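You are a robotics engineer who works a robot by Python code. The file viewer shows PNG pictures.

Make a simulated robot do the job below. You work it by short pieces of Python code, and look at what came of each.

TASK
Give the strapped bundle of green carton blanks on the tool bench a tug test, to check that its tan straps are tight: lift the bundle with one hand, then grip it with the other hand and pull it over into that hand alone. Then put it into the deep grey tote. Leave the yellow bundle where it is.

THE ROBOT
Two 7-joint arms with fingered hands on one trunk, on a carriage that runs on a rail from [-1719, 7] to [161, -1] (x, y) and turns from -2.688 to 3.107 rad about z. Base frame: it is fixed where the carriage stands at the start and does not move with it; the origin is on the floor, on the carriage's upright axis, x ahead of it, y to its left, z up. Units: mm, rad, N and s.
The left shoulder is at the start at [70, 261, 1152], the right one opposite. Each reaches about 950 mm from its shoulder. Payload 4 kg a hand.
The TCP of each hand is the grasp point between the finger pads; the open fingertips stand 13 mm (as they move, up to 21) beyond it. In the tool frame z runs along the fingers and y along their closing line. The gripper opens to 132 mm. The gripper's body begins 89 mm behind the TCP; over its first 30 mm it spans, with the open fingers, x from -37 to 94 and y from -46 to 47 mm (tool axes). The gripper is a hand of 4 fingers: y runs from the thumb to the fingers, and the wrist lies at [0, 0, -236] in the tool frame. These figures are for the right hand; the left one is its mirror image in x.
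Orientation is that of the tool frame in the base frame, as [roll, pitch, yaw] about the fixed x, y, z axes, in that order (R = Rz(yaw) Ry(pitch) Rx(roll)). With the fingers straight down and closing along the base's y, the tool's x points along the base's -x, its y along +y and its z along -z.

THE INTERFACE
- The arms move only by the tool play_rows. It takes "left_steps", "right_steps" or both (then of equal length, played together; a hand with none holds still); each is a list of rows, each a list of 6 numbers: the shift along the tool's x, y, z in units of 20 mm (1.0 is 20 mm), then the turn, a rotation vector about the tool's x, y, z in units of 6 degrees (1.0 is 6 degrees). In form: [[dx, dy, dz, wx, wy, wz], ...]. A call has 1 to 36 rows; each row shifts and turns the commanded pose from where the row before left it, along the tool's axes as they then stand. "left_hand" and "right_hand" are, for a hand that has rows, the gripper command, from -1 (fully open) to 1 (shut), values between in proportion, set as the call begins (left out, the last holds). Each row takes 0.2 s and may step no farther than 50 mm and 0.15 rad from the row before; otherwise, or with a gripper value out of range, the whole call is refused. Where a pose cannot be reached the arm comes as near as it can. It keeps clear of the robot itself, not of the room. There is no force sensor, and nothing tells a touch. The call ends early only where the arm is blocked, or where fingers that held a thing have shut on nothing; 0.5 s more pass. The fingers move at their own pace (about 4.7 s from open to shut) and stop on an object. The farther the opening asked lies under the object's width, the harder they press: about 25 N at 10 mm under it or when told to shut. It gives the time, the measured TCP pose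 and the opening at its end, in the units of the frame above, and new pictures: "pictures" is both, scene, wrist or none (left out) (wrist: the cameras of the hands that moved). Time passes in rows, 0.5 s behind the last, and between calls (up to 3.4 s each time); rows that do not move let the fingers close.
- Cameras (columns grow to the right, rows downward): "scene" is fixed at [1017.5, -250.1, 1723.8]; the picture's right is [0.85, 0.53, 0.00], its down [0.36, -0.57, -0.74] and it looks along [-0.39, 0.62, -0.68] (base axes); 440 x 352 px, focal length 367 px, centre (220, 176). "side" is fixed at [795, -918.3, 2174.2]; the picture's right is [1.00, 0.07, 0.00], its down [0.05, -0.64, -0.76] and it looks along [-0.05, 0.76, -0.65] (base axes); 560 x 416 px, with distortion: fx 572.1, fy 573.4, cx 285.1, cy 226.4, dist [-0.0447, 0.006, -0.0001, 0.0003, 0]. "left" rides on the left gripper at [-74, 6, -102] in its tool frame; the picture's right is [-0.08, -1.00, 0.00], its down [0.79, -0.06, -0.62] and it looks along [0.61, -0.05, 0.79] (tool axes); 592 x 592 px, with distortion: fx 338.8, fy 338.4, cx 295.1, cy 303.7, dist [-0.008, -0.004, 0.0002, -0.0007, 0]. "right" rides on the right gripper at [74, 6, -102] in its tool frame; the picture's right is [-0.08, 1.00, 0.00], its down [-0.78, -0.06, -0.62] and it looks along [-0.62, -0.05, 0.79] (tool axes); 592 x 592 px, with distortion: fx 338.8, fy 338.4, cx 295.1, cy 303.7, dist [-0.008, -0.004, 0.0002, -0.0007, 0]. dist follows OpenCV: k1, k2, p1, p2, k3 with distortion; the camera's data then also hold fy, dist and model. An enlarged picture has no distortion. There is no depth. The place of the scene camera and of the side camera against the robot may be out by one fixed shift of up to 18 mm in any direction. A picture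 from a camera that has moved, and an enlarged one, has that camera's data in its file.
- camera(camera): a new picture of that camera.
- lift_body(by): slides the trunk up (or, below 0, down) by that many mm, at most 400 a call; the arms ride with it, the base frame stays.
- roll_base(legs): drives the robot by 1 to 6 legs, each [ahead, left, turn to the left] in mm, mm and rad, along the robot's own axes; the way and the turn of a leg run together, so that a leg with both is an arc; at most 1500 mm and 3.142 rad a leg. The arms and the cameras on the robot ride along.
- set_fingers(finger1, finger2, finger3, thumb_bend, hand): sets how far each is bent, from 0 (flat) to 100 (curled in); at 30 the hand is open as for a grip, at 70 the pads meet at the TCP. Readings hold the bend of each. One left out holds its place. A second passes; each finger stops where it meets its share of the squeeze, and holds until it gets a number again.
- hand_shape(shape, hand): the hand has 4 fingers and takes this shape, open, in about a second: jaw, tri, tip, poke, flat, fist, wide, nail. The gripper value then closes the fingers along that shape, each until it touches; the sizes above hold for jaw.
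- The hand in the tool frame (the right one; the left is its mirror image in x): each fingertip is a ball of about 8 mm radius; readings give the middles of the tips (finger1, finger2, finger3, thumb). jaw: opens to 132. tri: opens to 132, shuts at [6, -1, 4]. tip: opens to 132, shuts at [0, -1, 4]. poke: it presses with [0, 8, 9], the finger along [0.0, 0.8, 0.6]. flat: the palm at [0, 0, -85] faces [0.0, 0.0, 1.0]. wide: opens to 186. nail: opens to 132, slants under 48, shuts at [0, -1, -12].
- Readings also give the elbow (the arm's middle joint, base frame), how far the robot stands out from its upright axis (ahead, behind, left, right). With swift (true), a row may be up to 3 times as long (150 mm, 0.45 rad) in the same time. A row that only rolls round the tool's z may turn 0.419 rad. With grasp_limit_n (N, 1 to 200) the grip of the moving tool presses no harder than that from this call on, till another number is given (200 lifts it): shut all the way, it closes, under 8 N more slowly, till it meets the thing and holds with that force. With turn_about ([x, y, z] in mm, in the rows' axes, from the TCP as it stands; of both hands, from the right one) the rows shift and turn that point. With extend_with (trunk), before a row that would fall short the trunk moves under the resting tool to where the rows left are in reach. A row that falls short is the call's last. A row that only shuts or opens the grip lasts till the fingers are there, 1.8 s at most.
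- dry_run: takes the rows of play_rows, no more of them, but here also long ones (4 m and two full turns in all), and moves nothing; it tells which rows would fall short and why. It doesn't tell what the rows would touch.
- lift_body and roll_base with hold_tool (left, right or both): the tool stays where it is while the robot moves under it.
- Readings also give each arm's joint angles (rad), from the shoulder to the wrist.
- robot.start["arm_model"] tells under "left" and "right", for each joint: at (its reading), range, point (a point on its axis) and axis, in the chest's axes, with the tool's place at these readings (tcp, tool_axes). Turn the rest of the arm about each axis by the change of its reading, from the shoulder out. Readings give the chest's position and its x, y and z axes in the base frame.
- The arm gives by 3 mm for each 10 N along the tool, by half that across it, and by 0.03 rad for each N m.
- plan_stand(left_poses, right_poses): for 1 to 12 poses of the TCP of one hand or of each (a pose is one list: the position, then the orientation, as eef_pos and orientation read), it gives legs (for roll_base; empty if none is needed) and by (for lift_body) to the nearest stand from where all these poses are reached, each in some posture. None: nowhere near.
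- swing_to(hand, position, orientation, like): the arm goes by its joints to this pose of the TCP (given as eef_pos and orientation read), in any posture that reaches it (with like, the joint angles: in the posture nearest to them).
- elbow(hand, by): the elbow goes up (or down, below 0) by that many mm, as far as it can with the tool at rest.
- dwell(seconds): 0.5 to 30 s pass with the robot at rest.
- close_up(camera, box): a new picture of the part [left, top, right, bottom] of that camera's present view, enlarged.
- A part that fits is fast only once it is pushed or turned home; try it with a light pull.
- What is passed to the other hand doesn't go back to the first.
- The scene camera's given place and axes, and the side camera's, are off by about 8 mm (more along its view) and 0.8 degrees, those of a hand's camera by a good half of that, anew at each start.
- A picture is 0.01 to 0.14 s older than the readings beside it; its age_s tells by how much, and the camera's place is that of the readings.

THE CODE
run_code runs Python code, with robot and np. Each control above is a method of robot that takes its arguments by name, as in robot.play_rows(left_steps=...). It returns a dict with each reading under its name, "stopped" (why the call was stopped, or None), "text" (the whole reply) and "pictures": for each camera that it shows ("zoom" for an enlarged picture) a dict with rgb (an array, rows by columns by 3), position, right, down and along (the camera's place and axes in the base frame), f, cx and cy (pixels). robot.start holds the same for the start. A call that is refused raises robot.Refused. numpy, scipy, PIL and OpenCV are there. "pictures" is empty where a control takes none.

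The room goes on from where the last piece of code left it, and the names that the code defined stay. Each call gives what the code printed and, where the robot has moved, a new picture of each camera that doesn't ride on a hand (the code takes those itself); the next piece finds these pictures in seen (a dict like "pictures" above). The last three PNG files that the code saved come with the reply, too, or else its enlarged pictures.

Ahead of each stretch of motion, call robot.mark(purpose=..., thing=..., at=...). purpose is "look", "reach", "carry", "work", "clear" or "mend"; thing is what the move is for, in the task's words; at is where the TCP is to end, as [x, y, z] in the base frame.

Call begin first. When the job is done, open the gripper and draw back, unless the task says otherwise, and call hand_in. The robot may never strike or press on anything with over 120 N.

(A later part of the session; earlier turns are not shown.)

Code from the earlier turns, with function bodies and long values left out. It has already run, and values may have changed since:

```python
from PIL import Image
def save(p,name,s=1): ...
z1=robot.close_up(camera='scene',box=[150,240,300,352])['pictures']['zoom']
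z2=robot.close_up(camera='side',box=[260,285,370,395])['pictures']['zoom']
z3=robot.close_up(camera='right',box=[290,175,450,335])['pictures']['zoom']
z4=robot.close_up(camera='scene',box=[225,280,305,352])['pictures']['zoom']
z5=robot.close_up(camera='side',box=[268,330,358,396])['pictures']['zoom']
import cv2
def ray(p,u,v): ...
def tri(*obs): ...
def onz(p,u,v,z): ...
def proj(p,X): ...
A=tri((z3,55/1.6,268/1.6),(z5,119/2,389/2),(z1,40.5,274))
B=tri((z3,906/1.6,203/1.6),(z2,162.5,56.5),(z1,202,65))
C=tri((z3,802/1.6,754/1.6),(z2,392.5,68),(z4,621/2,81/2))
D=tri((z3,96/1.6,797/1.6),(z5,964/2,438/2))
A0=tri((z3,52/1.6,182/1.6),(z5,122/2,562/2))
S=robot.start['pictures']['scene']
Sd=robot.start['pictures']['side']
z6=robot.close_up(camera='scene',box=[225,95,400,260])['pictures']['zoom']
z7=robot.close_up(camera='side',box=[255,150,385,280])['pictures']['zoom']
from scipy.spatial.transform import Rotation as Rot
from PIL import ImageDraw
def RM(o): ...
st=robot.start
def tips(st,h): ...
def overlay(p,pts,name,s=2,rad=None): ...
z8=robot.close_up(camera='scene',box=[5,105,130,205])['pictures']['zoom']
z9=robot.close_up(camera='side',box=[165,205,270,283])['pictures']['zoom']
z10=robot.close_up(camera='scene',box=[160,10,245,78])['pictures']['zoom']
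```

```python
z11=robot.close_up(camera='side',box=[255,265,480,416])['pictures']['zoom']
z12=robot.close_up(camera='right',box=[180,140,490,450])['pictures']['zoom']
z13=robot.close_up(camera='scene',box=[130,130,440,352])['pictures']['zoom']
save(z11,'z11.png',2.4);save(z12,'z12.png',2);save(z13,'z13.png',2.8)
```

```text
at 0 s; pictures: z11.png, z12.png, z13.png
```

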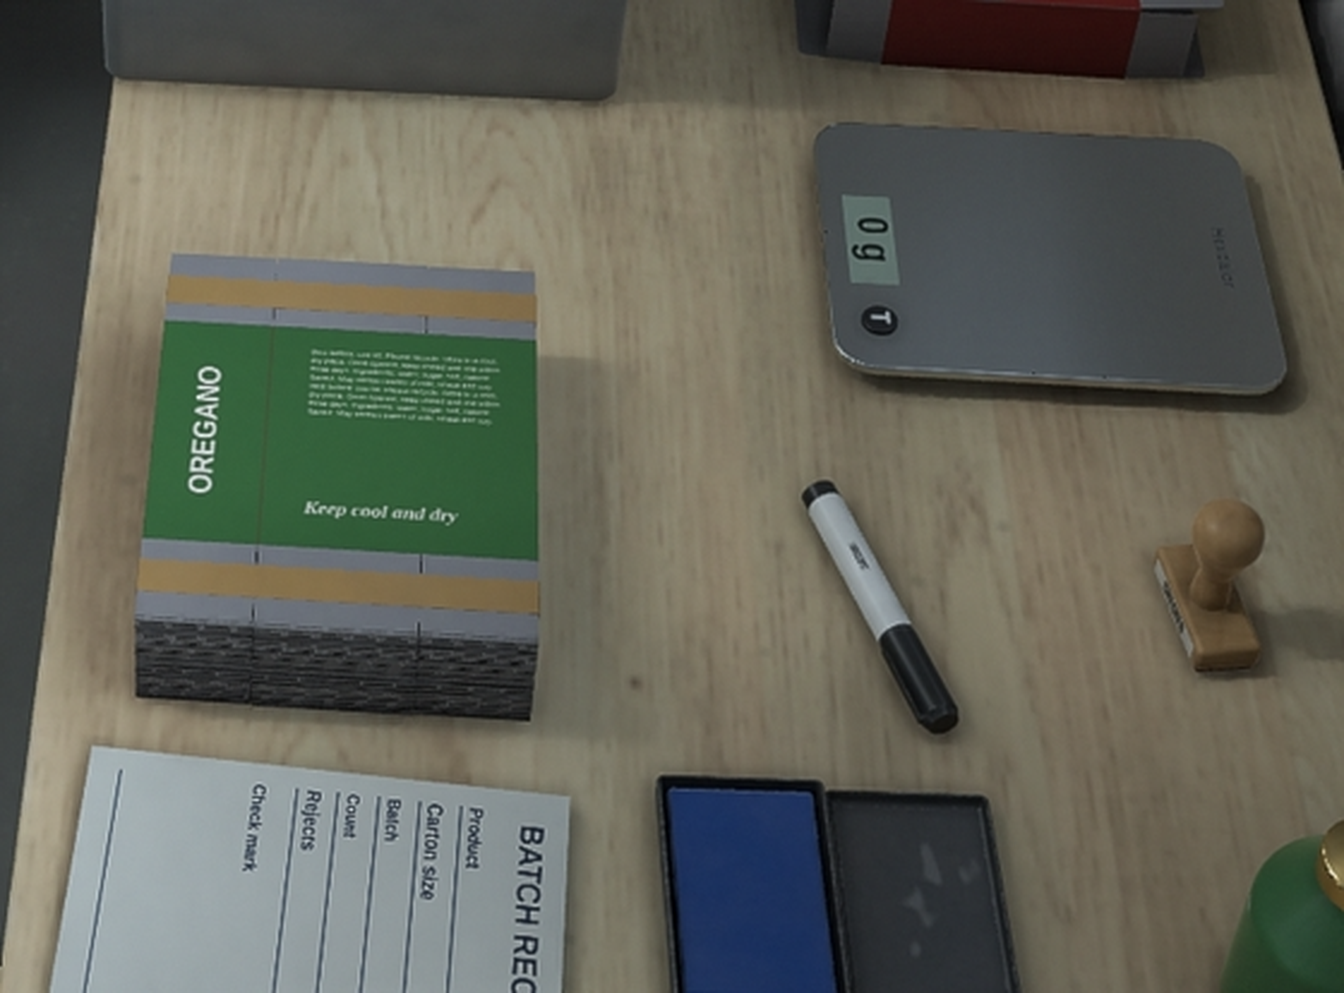

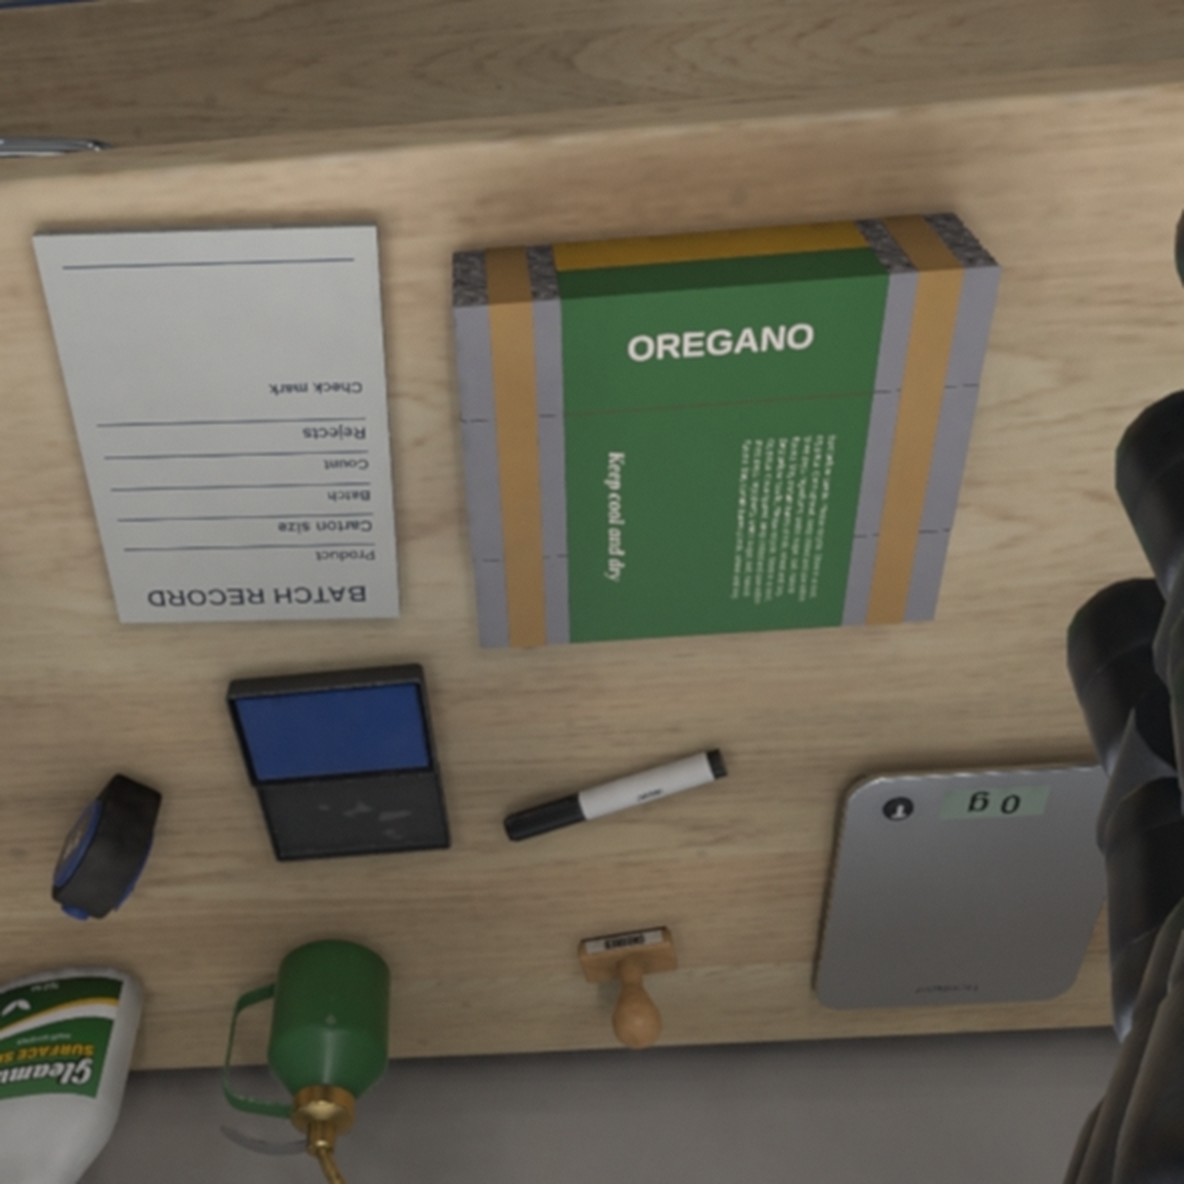

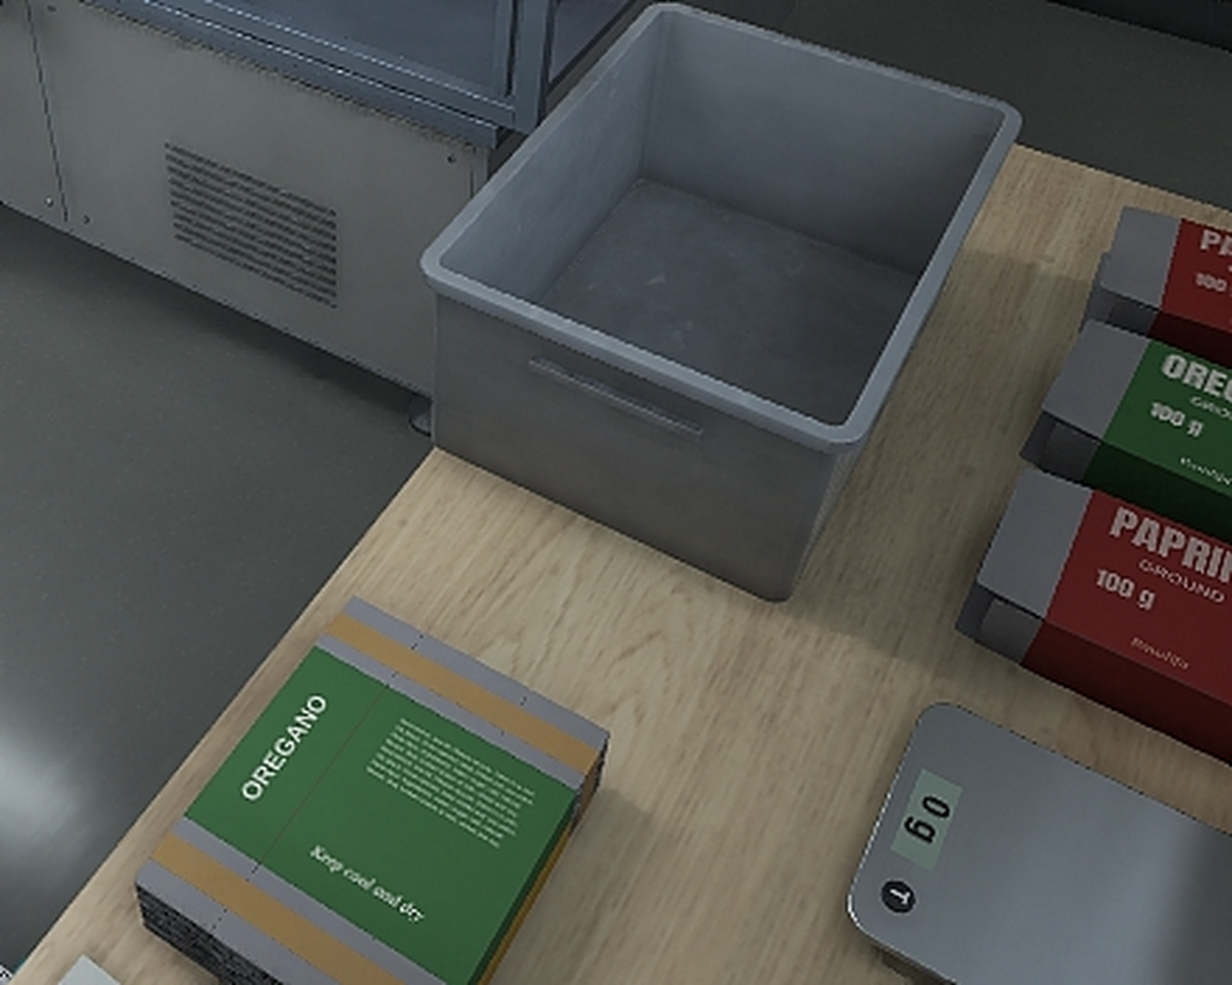

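```python
from scipy.optimize import least_squares
cam={}
for p in (z1,z4,z6,z8,z10,z13,S): p['cam']='scene'
for p in (z2,z5,z7,z9,z11,Sd): p['cam']='side'
for p in (z3,z12): p['cam']='right'
def O(p,u,v,s): return (p,u/s,v/s)
tr=tips(st,'right');tl=tips(st,'left')
known=[(tr[0],O(z8,728,252,2.3)),(tr[1],O(z8,806,288,2.3)),(tr[2],O(z8,886,324,2.3)),(tr[3],O(z8,212,702,2.3)),
(tr[1],O(z9,542,234,2)),(tr[2],O(z9,649,238,2)),(tr[3],O(z9,420,706,2)),
(tl[0],O(z10,743,474,2.3)),(tl[1],O(z10,655,452,2.3)),(tl[2],O(z10,571,429,2.3)),(tl[3],O(z10,257,708,2.3))]
box={(0,0,1):[O(z3,55,268,1.6),O(z5,119,389,2),O(z13,135,883,2.8)],
(0,1,1):[O(z3,906,203,1.6),O(z11,172,253,2.4),O(z13,354,596,2.8)],
(1,1,1):[O(z3,802,754,1.6),O(z11,535,271,2.4),O(z4,621,81,2)],
(1,0,1):[O(z3,96,797,1.6),O(z5,964,438,2)],
(0,0,0):[O(z3,52,182,1.6),O(z5,122,562,2),O(z13,144,924,2.8)],
(0,1,0):[O(z3,833,121,1.6)],(1,0,0):[O(z5,947,611,2)],(1,1,0):[O(z4,597,207,2)]}
free={'T':[O(z11,879,320,2.4),O(z12,898,808,2),O(z13,898,896,2.8)],
'd1':[O(z11,851,283,2.4),O(z12,945,789,2),O(z13,891,853,2.8)],
'd2':[O(z11,890,196,2.4),O(z12,1042,815,2),O(z13,962,787,2.8)],
'paper1':[O(z11,92,745,2.4),O(z12,376,227,2),O(z13,84,954,2.8)],
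'paper2':[O(z11,570,796,2.4),O(z12,399,617,2)],
'stamp':[O(z11,1229,535,2.4),O(z12,637,1024,2)],
'ink':[O(z11,669,787,2.4),O(z12,415,685,2)],
'mark':[O(z6,421,389,2.3),O(z7,425,448,2)],
'h1':[O(z6,265,490,2.3),O(z7,414,581,2)],'h2':[O(z6,476,577,2.3),O(z7,666,591,2)],
'in00':[O(z6,151,366,2.3),O(z7,251,494,2)],'in01':[O(z6,430,55,2.3),O(z7,308,58,2)],
'in11':[O(z6,852,182,2.3),O(z7,813,80,2)],'in10':[O(z6,650,570,2.3),O(z7,835,519,2)],
'fl01':[O(z6,403,263,2.3),O(z7,318,313,2)],
'red':[O(z11,882,64,2.4),O(z13,1020,663,2.8)],
}
CAMS=['scene','side','right']
def corr(p,c):
    q=dict(p);Rm=Rot.from_rotvec(c[3:]).as_matrix()
    q['position']=np.array(p['position'])+c[:3]
    for k in('right','down','along'):q[k]=Rm@np.array(p[k])
    return q
def boxpt(b,k):
    x,y,yaw,w,l,z0,z1_=b
    c,s=np.cos(yaw),np.sin(yaw);a=(k[0]-.5)*w;bb=(k[1]-.5)*l
    return np.array([x+c*a-s*bb,y+s*a+c*bb,z0+(z1_-z0)*k[2]])
def res(x):
    cs={n:x[6*i:6*i+6] for i,n in enumerate(CAMS)};sh=x[18:21];b=x[21:28];F=x[28:].reshape(-1,3);r=[]
    def e(X,o,sig):
        q=corr(o[0],cs[o[0]['cam']]);dep=(X-q['position'])@q['along']
        r.extend((proj(q,X)-np.array(o[1:]))*dep/q['f']/sig)
    for X,o in known:e(X,o,1.2)
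    for k,os in box.items():
        for o in os:e(boxpt(b,k),o,.6)
    for (k,os),X in zip(free.items(),F):
        for o in os:e(X,o,2 if k[:2] in('in','fl') else .8)
    r.extend((cs['scene'][:3]-sh)/7);r.extend((cs['side'][:3]-sh)/7);r.extend(sh/9);r.extend(cs['right'][:3]/3)
    r.extend(cs['scene'][3:]/.01);r.extend(cs['side'][3:]/.01);r.extend(cs['right'][3:]/.006)
    return np.array(r)
x0=np.r_[np.zeros(21),[800,110,0,180,228,870,930],np.concatenate([tri(*o)[0] for o in free.values()])]
sol=least_squares(res,x0,x_scale='jac');x=sol.x
sd=np.sqrt(np.diag(np.linalg.inv(sol.jac.T@sol.jac)))
np.set_printoptions(suppress=True,precision=4,linewidth=150)
CS={n:x[6*i:6*i+6] for i,n in enumerate(CAMS)};print(CS);BX=x[21:28];print(BX,sd[21:28]);print(np.abs(sol.fun).max(),np.sqrt((sol.fun**2).mean()))
for k,X in zip(free,x[28:].reshape(-1,3)):print(k,X.round(1))
def cc(p,n=None): return corr(p,CS[n or p['cam']])
for u,v in[(113,78),(60,500),(3,960)]:print('edge',onz(cc(z11),u/2.4,v/2.4,BX[5]))
for u,v in[(0,182),(600,135),(1180,86)]:print('edge',onz(cc(z12),u/2,v/2,BX[5]))
# green/yellow boundary
for u,v in [(207,169),(215,211),(220,255),(674,133),(701,173),(730,216)]:
    o,d=ray(cc(z3),u/1.6,v/1.6);P0=boxpt(BX,(0,0,0));n=np.array([np.cos(BX[2]),np.sin(BX[2]),0]);print(o+d*((P0-o)@n)/(d@n))
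```

```text
{'scene': array([-17.8999,   2.0122,  -4.1304,   0.0004,   0.0038,   0.0079]), 'side': array([-2.8244, -5.9714,  5.7762,  0.0068,  0.0028,  0.0006]), 'right': array([ 3.0999, -1.1036,  1.8585, -0.0024,  0.0037, -0.0075])}
[791.8844  98.256   -0.002  176.7562 216.5424 900.675  958.7324] [1.6119 2.0849 0.0029 1.0192 1.2053 3.3435 3.0351]
3.09340436374069 0.6026175813987379
T [1052.7  223.7  918.6]
d1 [1041.6  249.2  915.9]
d2 [1064.7  308.   919.6]
paper1 [686.5 -41.5 907.1]
paper2 [896.7 -53.4 907.5]
stamp [1189.3   67.6  961.4]
ink [939.5 -49.2 912.9]
mark [724.6 639.4 904.6]
h1 [ 731.7  378.4 1035.7]
h2 [ 851.1  379.  1036.8]
in00 [ 653.2  389.8 1076.8]
in01 [ 650.8  764.5 1075.2]
in11 [ 927.3  752.6 1083.1]
in10 [ 927.9  392.8 1074.7]
fl01 [655.5 764.3 900.2]
red [1074.5  433.5  894. ]
edge [658.2 385.9 900.7]
edge [658.2  98.1 900.7]
edge [ 658.5 -145.8  900.7]
edge [ 656.3 -198.4  900.7]
edge [658.3  54.9 900.7]
edge [658.7 288.5 900.7]
[703.3753  33.678  899.8869]
[703.3756  33.8239 929.5399]
[703.3742  33.1053 957.9036]
[703.637  162.8636 900.8605]
[703.6368 162.7554 929.7579]
[703.6366 162.6426 958.2809]
at 0 s; pictures: none, as the robot has not moved
```

```python
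Rr=RM(st['right_orientation']);pr=np.array(st['right_eef_pos'])
for n,a,b in [('th pip',(236,448),(470,460)),('th dip',(225,622),(465,620)),('f3 pip',(810,156),(663,92)),('f3 dip',(883,259),(677,174)),('th nail',(170,738),(414,750)),('th base seam',(173,180),(406,238))]:
    X,e=tri((cc(z8),a[0]/2.3,a[1]/2.3),(cc(z9),b[0]/2,b[1]/2));print(n,(Rr.T@(X-pr)).round(1),e)
Rl=RM(st['left_orientation']);pl=np.array(st['left_eef_pos'])
for n,a,xx in [('th pip',(337,437),12),('th dip',(301,611),11),('f pip',(742,259),33),('f dip',(768,389),32),('f base',(640,110),23),('th base',(355,180),0)]:
    o,d=ray(cc(z10),a[0]/2.3,a[1]/2.3);X=o+d*(pl[0]+xx-o[0])/d[0];print(n,(Rl.T@(X-pl)).round(1))
za=robot.close_up(camera='scene',box=[0,0,150,200])['pictures']['zoom']
zb=robot.close_up(camera='side',box=[0,20,280,300])['pictures']['zoom']
zc=robot.close_up(camera='scene',box=[60,0,360,200])['pictures']['zoom']
save(za,'za.png',2.6);save(zb,'zb.png',2.4);save(zc,'zc.png',2.6)
```

```text
th pip [-11.2 -56.1 -47.2] [0.8, 0.8]
th dip [ -9.9 -69.8 -16.8] [0.5, 0.5]
f3 pip [-31.6  59.3 -48.2] [0.7, 0.7]
f3 dip [-30.7  71.  -16.1] [0.5, 0.5]
th nail [ -0.1 -83.5   6.2] [0.6, 0.6]
th base seam [ -0.3 -42.3 -91.3] [0.6, 0.6]
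th pip [-12.  -57.4 -48.6]
th dip [-11.  -71.3 -18. ]
f pip [-33.   57.5 -50.2]
f dip [-32.   69.7 -17.9]
f base [-23.   34.7 -85.5]
th base [ -0.  -31.1 -87.5]
at 0 s; pictures: za.png, zb.png, zc.png
```

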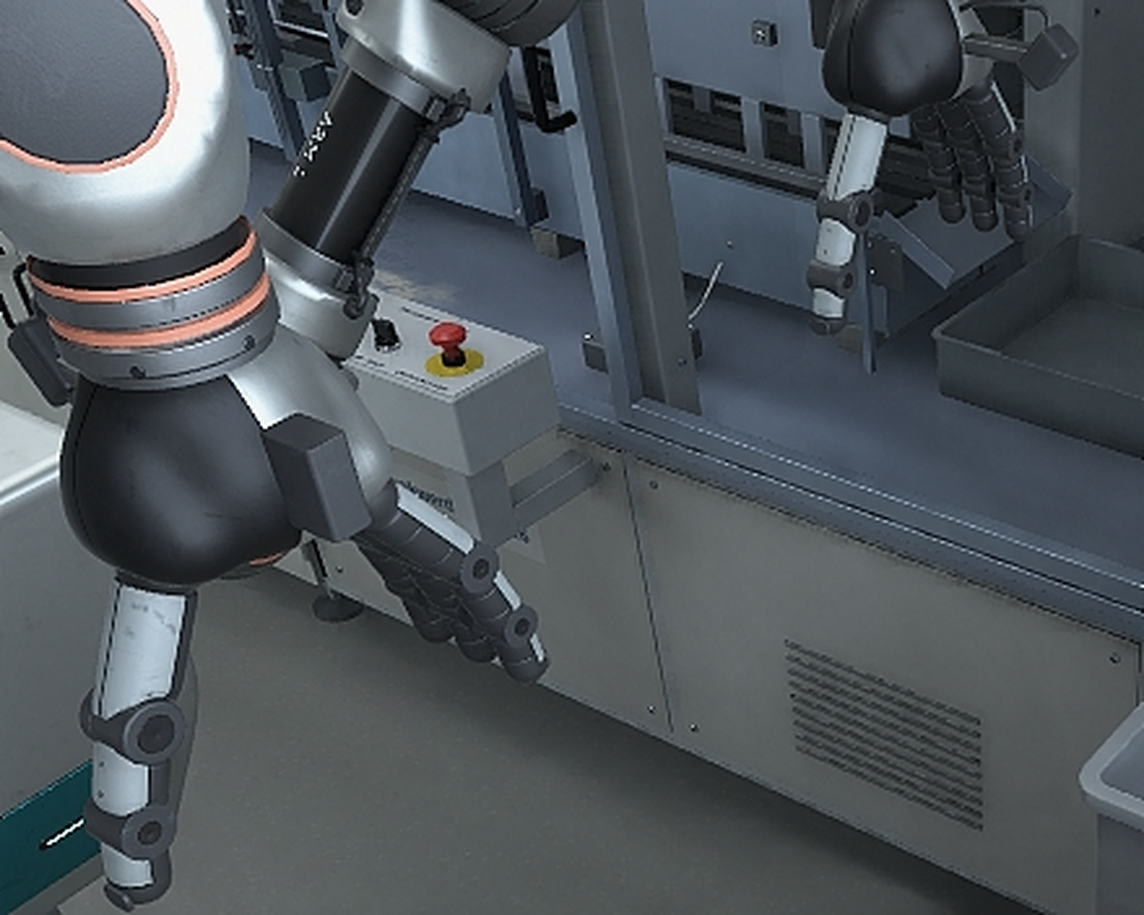

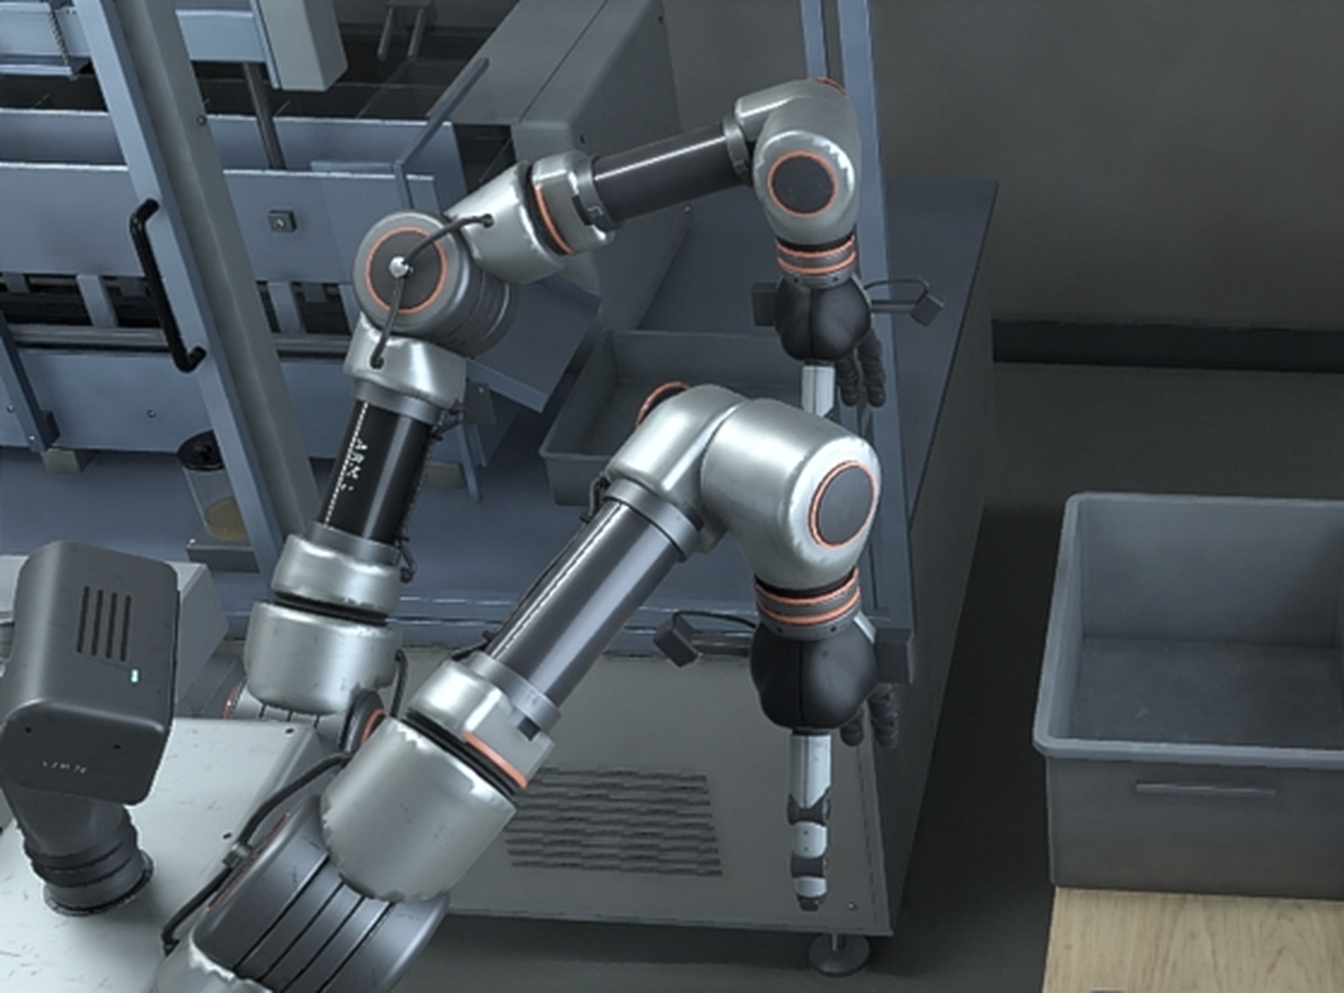

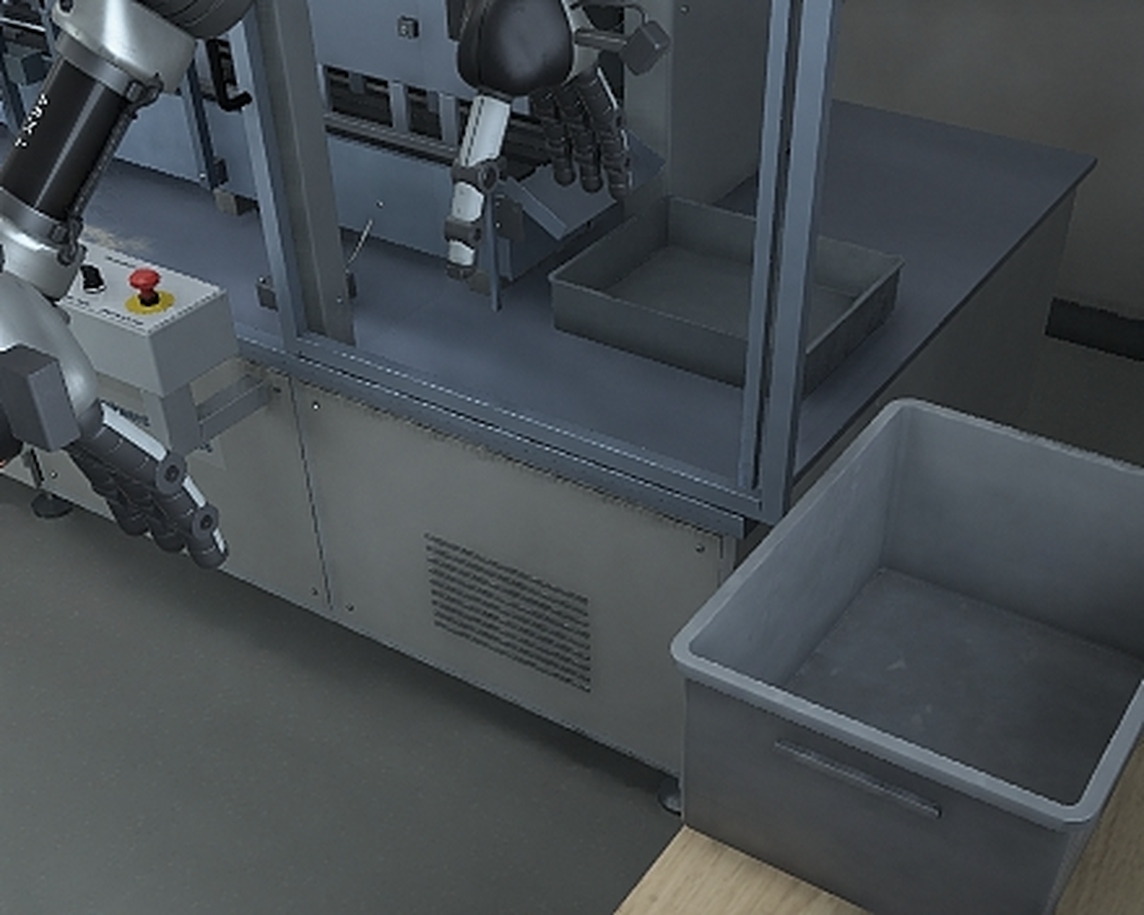

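```python
from scipy.interpolate import CubicSpline, PchipInterpolator
from scipy.spatial.transform import RotationSpline
AM=st['arm_model']
def fk(h,q):
    m=AM[h];Rm=np.eye(3);t=np.zeros(3);pts=[];axs=[]
    for i in range(7):
        p=np.array(m['point'][i]);a=np.array(m['axis'][i]);a=a/np.linalg.norm(a)
        pts.append(Rm@p+t);axs.append(Rm@a)
        Ri=Rot.from_rotvec(a*(q[i]-m['at'][i])).as_matrix()
        t=Rm@(p-Ri@p)+t;Rm=Rm@Ri
    return Rm@np.array(m['tcp'])+t,Rm@np.array(m['tool_axes']).T,np.array(pts),np.array(axs)
for j4 in (.04,.2,.4,.6,.8,1.2,2.5):
    q=list(AM['right']['at']);q[3]=j4;P=fk('right',q)[2];print(j4,np.linalg.norm(P[5]-P[1]).round(),end='; ')
def Rz(a):return Rot.from_euler('z',a,degrees=True).as_matrix()
def Ry(a):return Rot.from_euler('y',a,degrees=True).as_matrix()
def Rx(a):return Rot.from_euler('x',a,degrees=True).as_matrix()
DOWN=np.diag([-1.,1,-1])
FB=np.array([[0,-1,0],[0,0,-1],[1,0,0.]]).T   # pointing +x, fingers below
TB=np.array([[0,1,0],[0,0,1],[1,0,0.]]).T     # pointing +x, thumb below
def rows_of(poses):
    out=[]
    for (p0,R0),(p1,R1) in zip(poses[:-1],poses[1:]):
        out.append([float(v) for v in np.r_[R0.T@(p1-p0)/20,np.degrees(Rot.from_matrix(R0.T@R1).as_rotvec())/6]])
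    return out
def path(wps,n=None,vmax=36,wmax=.125,ease=.25):
    P=np.array([w[0] for w in wps],float);Rs=Rot.from_matrix(np.array([w[1] for w in wps]))
    d=np.maximum(np.linalg.norm(np.diff(P,axis=0),axis=1)/vmax,(Rs[:-1].inv()*Rs[1:]).magnitude()/wmax)+1e-6
    s=np.r_[0,np.cumsum(d)];fp=PchipInterpolator(s,P);fr=RotationSpline(s,Rs)
    ss=np.linspace(0,s[-1],600);pp=fp(ss);rr=fr(ss)
    c=np.r_[0,np.cumsum(((np.linalg.norm(np.diff(pp,axis=0),axis=1)/vmax)**4+((rr[:-1].inv()*rr[1:]).magnitude()/wmax)**4)**.25+1e-9)]
    if n is None:n=max(2,int(np.ceil(c[-1]/(1-ease))))
    t=(np.arange(n)+.5)/n;v=np.minimum(1,np.minimum(t,1-t)/max(ease,1e-6));u=np.r_[0,np.cumsum(v)]/v.sum()
    sk=np.interp(u*c[-1],c,ss)
    return [(fp(a),fr(a).as_matrix()) for a in sk]
def pose(r,h):return np.array(r[h+'_eef_pos'],float),RM(r[h+'_orientation'])
def at_stand(pz,c,psi):
    Q=Rz(np.degrees(psi));return Q@pz[0]+np.array([c,0,0]),Q@pz[1]
def hookpose(xtip,ztip,lean,y=98):
    R0=Ry(-lean)@Rz(-8.8)@DOWN;mid=np.array([11.5,-1,4.5])
    return np.array([xtip,y,ztip])-R0@mid,R0
hp=hookpose(910,947,22);print(hp[0],hp[0]+np.array([[23,74,5],[0,74,5],[-23,74,5],[0,-76,4]])@hp[1].T)
print(tri((cc(zc,'scene'),782/2.6,520/2.6),(cc(zb,'side'),915/2.4,652/2.4)),tri((cc(zc,'scene'),700/2.6,547/2.6),(cc(z9),545/2,757/2)))
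for c,psi in[(130,.1)]:
  for G in (FB,TB):
    w=[at_stand(pose(st,'right'),c,psi),hookpose(910,1020,22),hookpose(910,947,22),hookpose(824,947,22),hookpose(830,1010,22),(np.array([600,98,1000.]),Ry(15)@G),(np.array([600,98,945.]),G),(np.array([672,98,945.]),G),(np.array([672,98,1000.]),G),(np.array([690,40,1120.]),Rz(45)@G)]
    r=robot.dry_run(right_steps=rows_of(w));print(c,psi,r)
```

```text
0.04 708.0; 0.2 714.0; 0.4 714.0; 0.6 708.0; 0.8 695.0; 1.2 647.0; 2.5 334.0; [918.9932  97.2289 955.4869] [[910.2887 173.8765 946.5774]
 [931.3629 170.3578 955.0919]
 [952.437  166.8391 963.6064]
 [909.7113  22.1235 947.4226]]
(array([ 421.7, 1041.5,  673.5]), [13.2, 13.2]) (array([492.1, 538.5, 879.1]), [127.7, 127.7])
130 0.1 {'stopped': None, 'text': "right hand would fall short: row 6, 7 (row 6: the arm would meet the robot's body; short by 45.0 mm and 0.227 rad; another posture of the arm reaches the last pose; with extend_with the robot looks for a place from which the rows are in reach)\nright fingertips at the last pose, as now bent (base frame): [[580.0, -32.0, 1046.0], [566.0, -15.0, 1046.0], [551.0, 3.0, 1046.0], [565.0, -15.0, 1195.0]]", 'right hand would fall short': "row 6, 7 (row 6: the arm would meet the robot's body; short by 45.0 mm and 0.227 rad; another posture of the arm reaches the last pose; with extend_with the robot looks for a place from which the rows are in reach)", 'right fingertips at the last pose, as now bent (base frame)': [[580.0, -32.0, 1046.0], [566.0, -15.0, 1046.0], [551.0, 3.0, 1046.0], [565.0, -15.0, 1195.0]], 'pictures': {}}
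130 0.1 {'stopped': None, 'text': 'right hand would fall short: row 6, 7 (row 6: joint 2, 6 at its end (1 is at the shoulder); short by 29.0 mm and 0.14 rad; another posture of the arm reaches the last pose; with extend_with the robot looks for a place from which the rows are in reach)\nright fingertips at the last pose, as now bent (base frame): [[551.0, 4.0, 1194.0], [566.0, -14.0, 1194.0], [580.0, -32.0, 1194.0], [565.0, -15.0, 1045.0]]', 'right hand would fall short': 'row 6, 7 (row 6: joint 2, 6 at its end (1 is at the shoulder); short by 29.0 mm and 0.14 rad; another posture of the arm reaches the last pose; with extend_with the robot looks for a place from which the rows are in reach)', 'right fingertips at the last pose, as now bent (base frame)': [[551.0, 4.0, 1194.0], [566.0, -14.0, 1194.0], [580.0, -32.0, 1194.0], [565.0, -15.0, 1045.0]], 'pictures': {}}
at 0 s; pictures: scene, side
```

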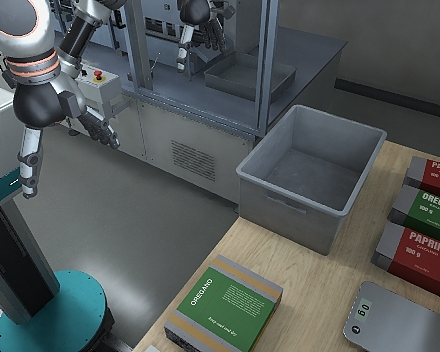

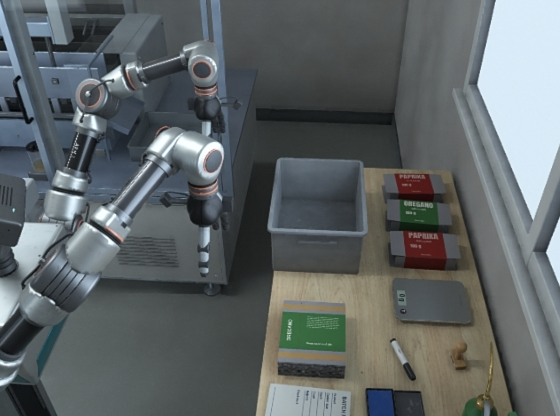

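```python
import time
t0=time.time()
def short(r):return ' | '.join(l for l in r['text'].split('\n') if 'fingertips' not in l)[:170]
for c,psi in[(60,.25),(90,.15),(120,.05),(160,0)]:
  for yaw in (0,15,30):
   for gn,G in (('FB',FB),('TB',TB)):
    Gy=Rz(yaw)@G;g=np.array([672,98,945.]);pre=g-62*Gy[:,2]
    w=[at_stand(pose(st,'right'),c,psi),hookpose(905,1020,28),hookpose(905,947,28),hookpose(824,947,28),hookpose(830,1010,28),(pre+[30,0,90],Rz(yaw)@Ry(20)@G),(pre,Gy),(g,Gy),(g+[0,0,60],Gy),(np.array([690,40,1120.]),Rz(45)@G)]
    r=robot.dry_run(right_steps=rows_of(w));print(c,psi,yaw,gn,short(r))
print(time.time()-t0)
```

```text
60 0.25 0 FB right hand would fall short: row 6, 7 (row 6: joint 3, 6 at its end (1 is at the shoulder); short by 12.0 mm and 0.052 rad; another posture of the arm reaches the last po
60 0.25 0 TB right hand would fall short: row 6, 7 (row 6: joint 3, 6 at its end (1 is at the shoulder); short by 12.0 mm and 0.052 rad; another posture of the arm reaches the last po
60 0.25 15 FB every row is in reach
60 0.25 15 TB every row is in reach
60 0.25 30 FB every row is in reach
60 0.25 30 TB every row is in reach
90 0.15 0 FB every row is in reach
90 0.15 0 TB every row is in reach
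90 0.15 15 FB every row is in reach
90 0.15 15 TB every row is in reach
90 0.15 30 FB every row is in reach
90 0.15 30 TB every row is in reach
120 0.05 0 FB right hand would fall short: row 6 (row 6: joint 2, 6 at its end (1 is at the shoulder); short by 19.0 mm and 0.07 rad; another posture of the arm reaches the last pose; 
120 0.05 0 TB right hand would fall short: row 6 (row 6: joint 2, 6 at its end (1 is at the shoulder); short by 18.0 mm and 0.07 rad; another posture of the arm reaches the last pose; 
120 0.05 15 FB right hand would fall short: row 6 (row 6: joint 3, 6 at its end (1 is at the shoulder); short by 7.0 mm and 0.035 rad; another posture of the arm reaches the last pose; 
120 0.05 15 TB every row is in reach
120 0.05 30 FB every row is in reach
120 0.05 30 TB every row is in reach
160 0 0 FB right hand would fall short: row 6, 7 (row 6: the arm would meet the robot's body; short by 82.0 mm and 0.297 rad; another posture of the arm reaches the last pose; with 
160 0 0 TB right hand would fall short: row 6, 7, 8 (row 6: joint 2, 6 at its end (1 is at the shoulder); short by 42.0 mm and 0.157 rad; another posture of the arm reaches the last
160 0 15 FB right hand would fall short: row 6 (row 6: the arm would meet the robot's body; short by 15.0 mm and 0.052 rad; another posture of the arm reaches the last pose; with ext
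160 0 15 TB right hand would fall short: row 6 (row 6: the arm would meet the robot's body; short by 15.0 mm and 0.052 rad; another posture of the arm reaches the last pose; with ext
160 0 30 FB every row is in reach
160 0 30 TB every row is in reach
9.112361907958984
at 0 s; pictures: scene, side
```

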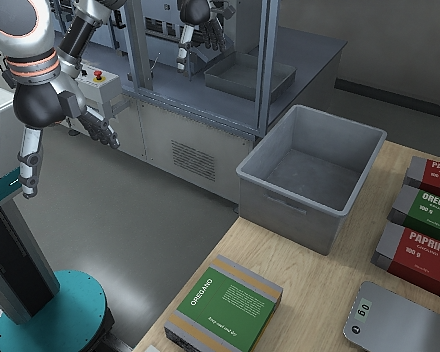

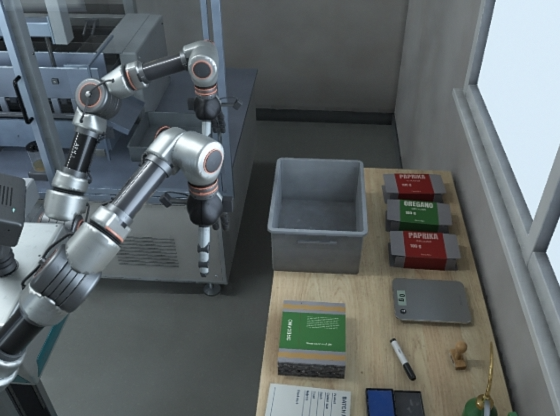

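```python
L0=st['pictures']['left']
print('foot',onz(L0,152/1.3,157/1.3,5),onz(cc(z13),425/2.8,418/2.8,5),onz(cc(Sd),424/2,579/2,5))
print('post base',tri((cc(zc,'scene'),742/2.6,519/2.6),(cc(zb,'side'),885/2.4,640/2.4)))
print('tray corner',tri((cc(zc,'scene'),551/2.6,277/2.6),(cc(zb,'side'),541/2.4,451/2.4)))
print('far corner',tri((cc(zc,'scene'),1096/2.6,157/2.6),(cc(zb,'side'),997/2.4,181/2.4)))
print('screw',tri((cc(zc,'scene'),700/2.6,547/2.6),(L0,141/1.3,150/1.3)))
print('estop',tri((cc(zc,'scene'),145/2.6,277/2.6),(L0,178/1.3,568/1.3)))
c,psi=90,.15
for gn,G in (('FB',FB),('TB',TB)):
  for hy in (30,45):
    Q=Rz(hy);cen=np.array([730,60,1130.]);RL=Q@Rz(-90)@G;g=cen+Q@np.array([8,50,0]);pre=g-100*RL[:,2]
    def tote(th,d,piv=np.array([785,750,905.])):
        Rt=Rz(90)@Ry(th)@G;return piv-d*Rt[:,2]+14.5*np.array([0,np.sin(np.radians(th)),np.cos(np.radians(th))]),Rt
    T=tote(38,158)
    w=[at_stand(pose(st,'left'),c,psi),(pre,RL),(g,RL),(g-100*RL[:,2]+[0,0,20],RL),(np.array([740,400,1260.]),Ry(25)@G),(T[0]+[0,0,220],T[1]),T,(np.array([785,590,968.]),Rz(90)@Ry(55)@G),(np.array([785,560,1200.]),Rz(90)@Ry(55)@G)]
    r=robot.dry_run(left_steps=rows_of(w));print(gn,hy,short(r))
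```

```text
foot [ 260.2 1121.5    5. ] [ 246.3 1121.6    5. ] [ 252.2 1138.5    5. ]
post base (array([395.4, 988.9, 713.6]), [0.4, 0.4])
tray corner (array([-133.1, 1356.1,  730. ]), [1.4, 1.4])
far corner (array([ 368.7, 2444.5,  643.7]), [0.6, 0.6])
screw (array([448.7, 757.9, 841.2]), [12.9, 12.9])
estop (array([-492.1,  902.7,  827.3]), [1.5, 1.5])
FB 30 left hand would fall short: row 2, 4, 5, 6, 7, 8 (row 2: joint 1, 7 at its end (1 is at the shoulder); short by 41.0 mm and 0.017 rad; the last pose is in reach with the 
FB 45 left hand would fall short: row 1, 2, 3, 4, 5, 6, 7, 8 (row 1: joint 1 at its end (1 is at the shoulder); short by 54.0 mm and 0.209 rad; the last pose is in reach with t
TB 30 left hand would fall short: row 1, 2, 3, 4, 5, 6, 7, 8 (row 1: joint 1, 7 at its end (1 is at the shoulder); short by 82.0 mm and 0.576 rad; the last pose is in reach wit
TB 45 left hand would fall short: row 1, 2, 3, 5, 6, 7, 8 (row 1: joint 1, 5 at its end (1 is at the shoulder); short by 25.0 mm and 0.157 rad; the last pose is in reach with t
at 0 s; pictures: scene, side
```

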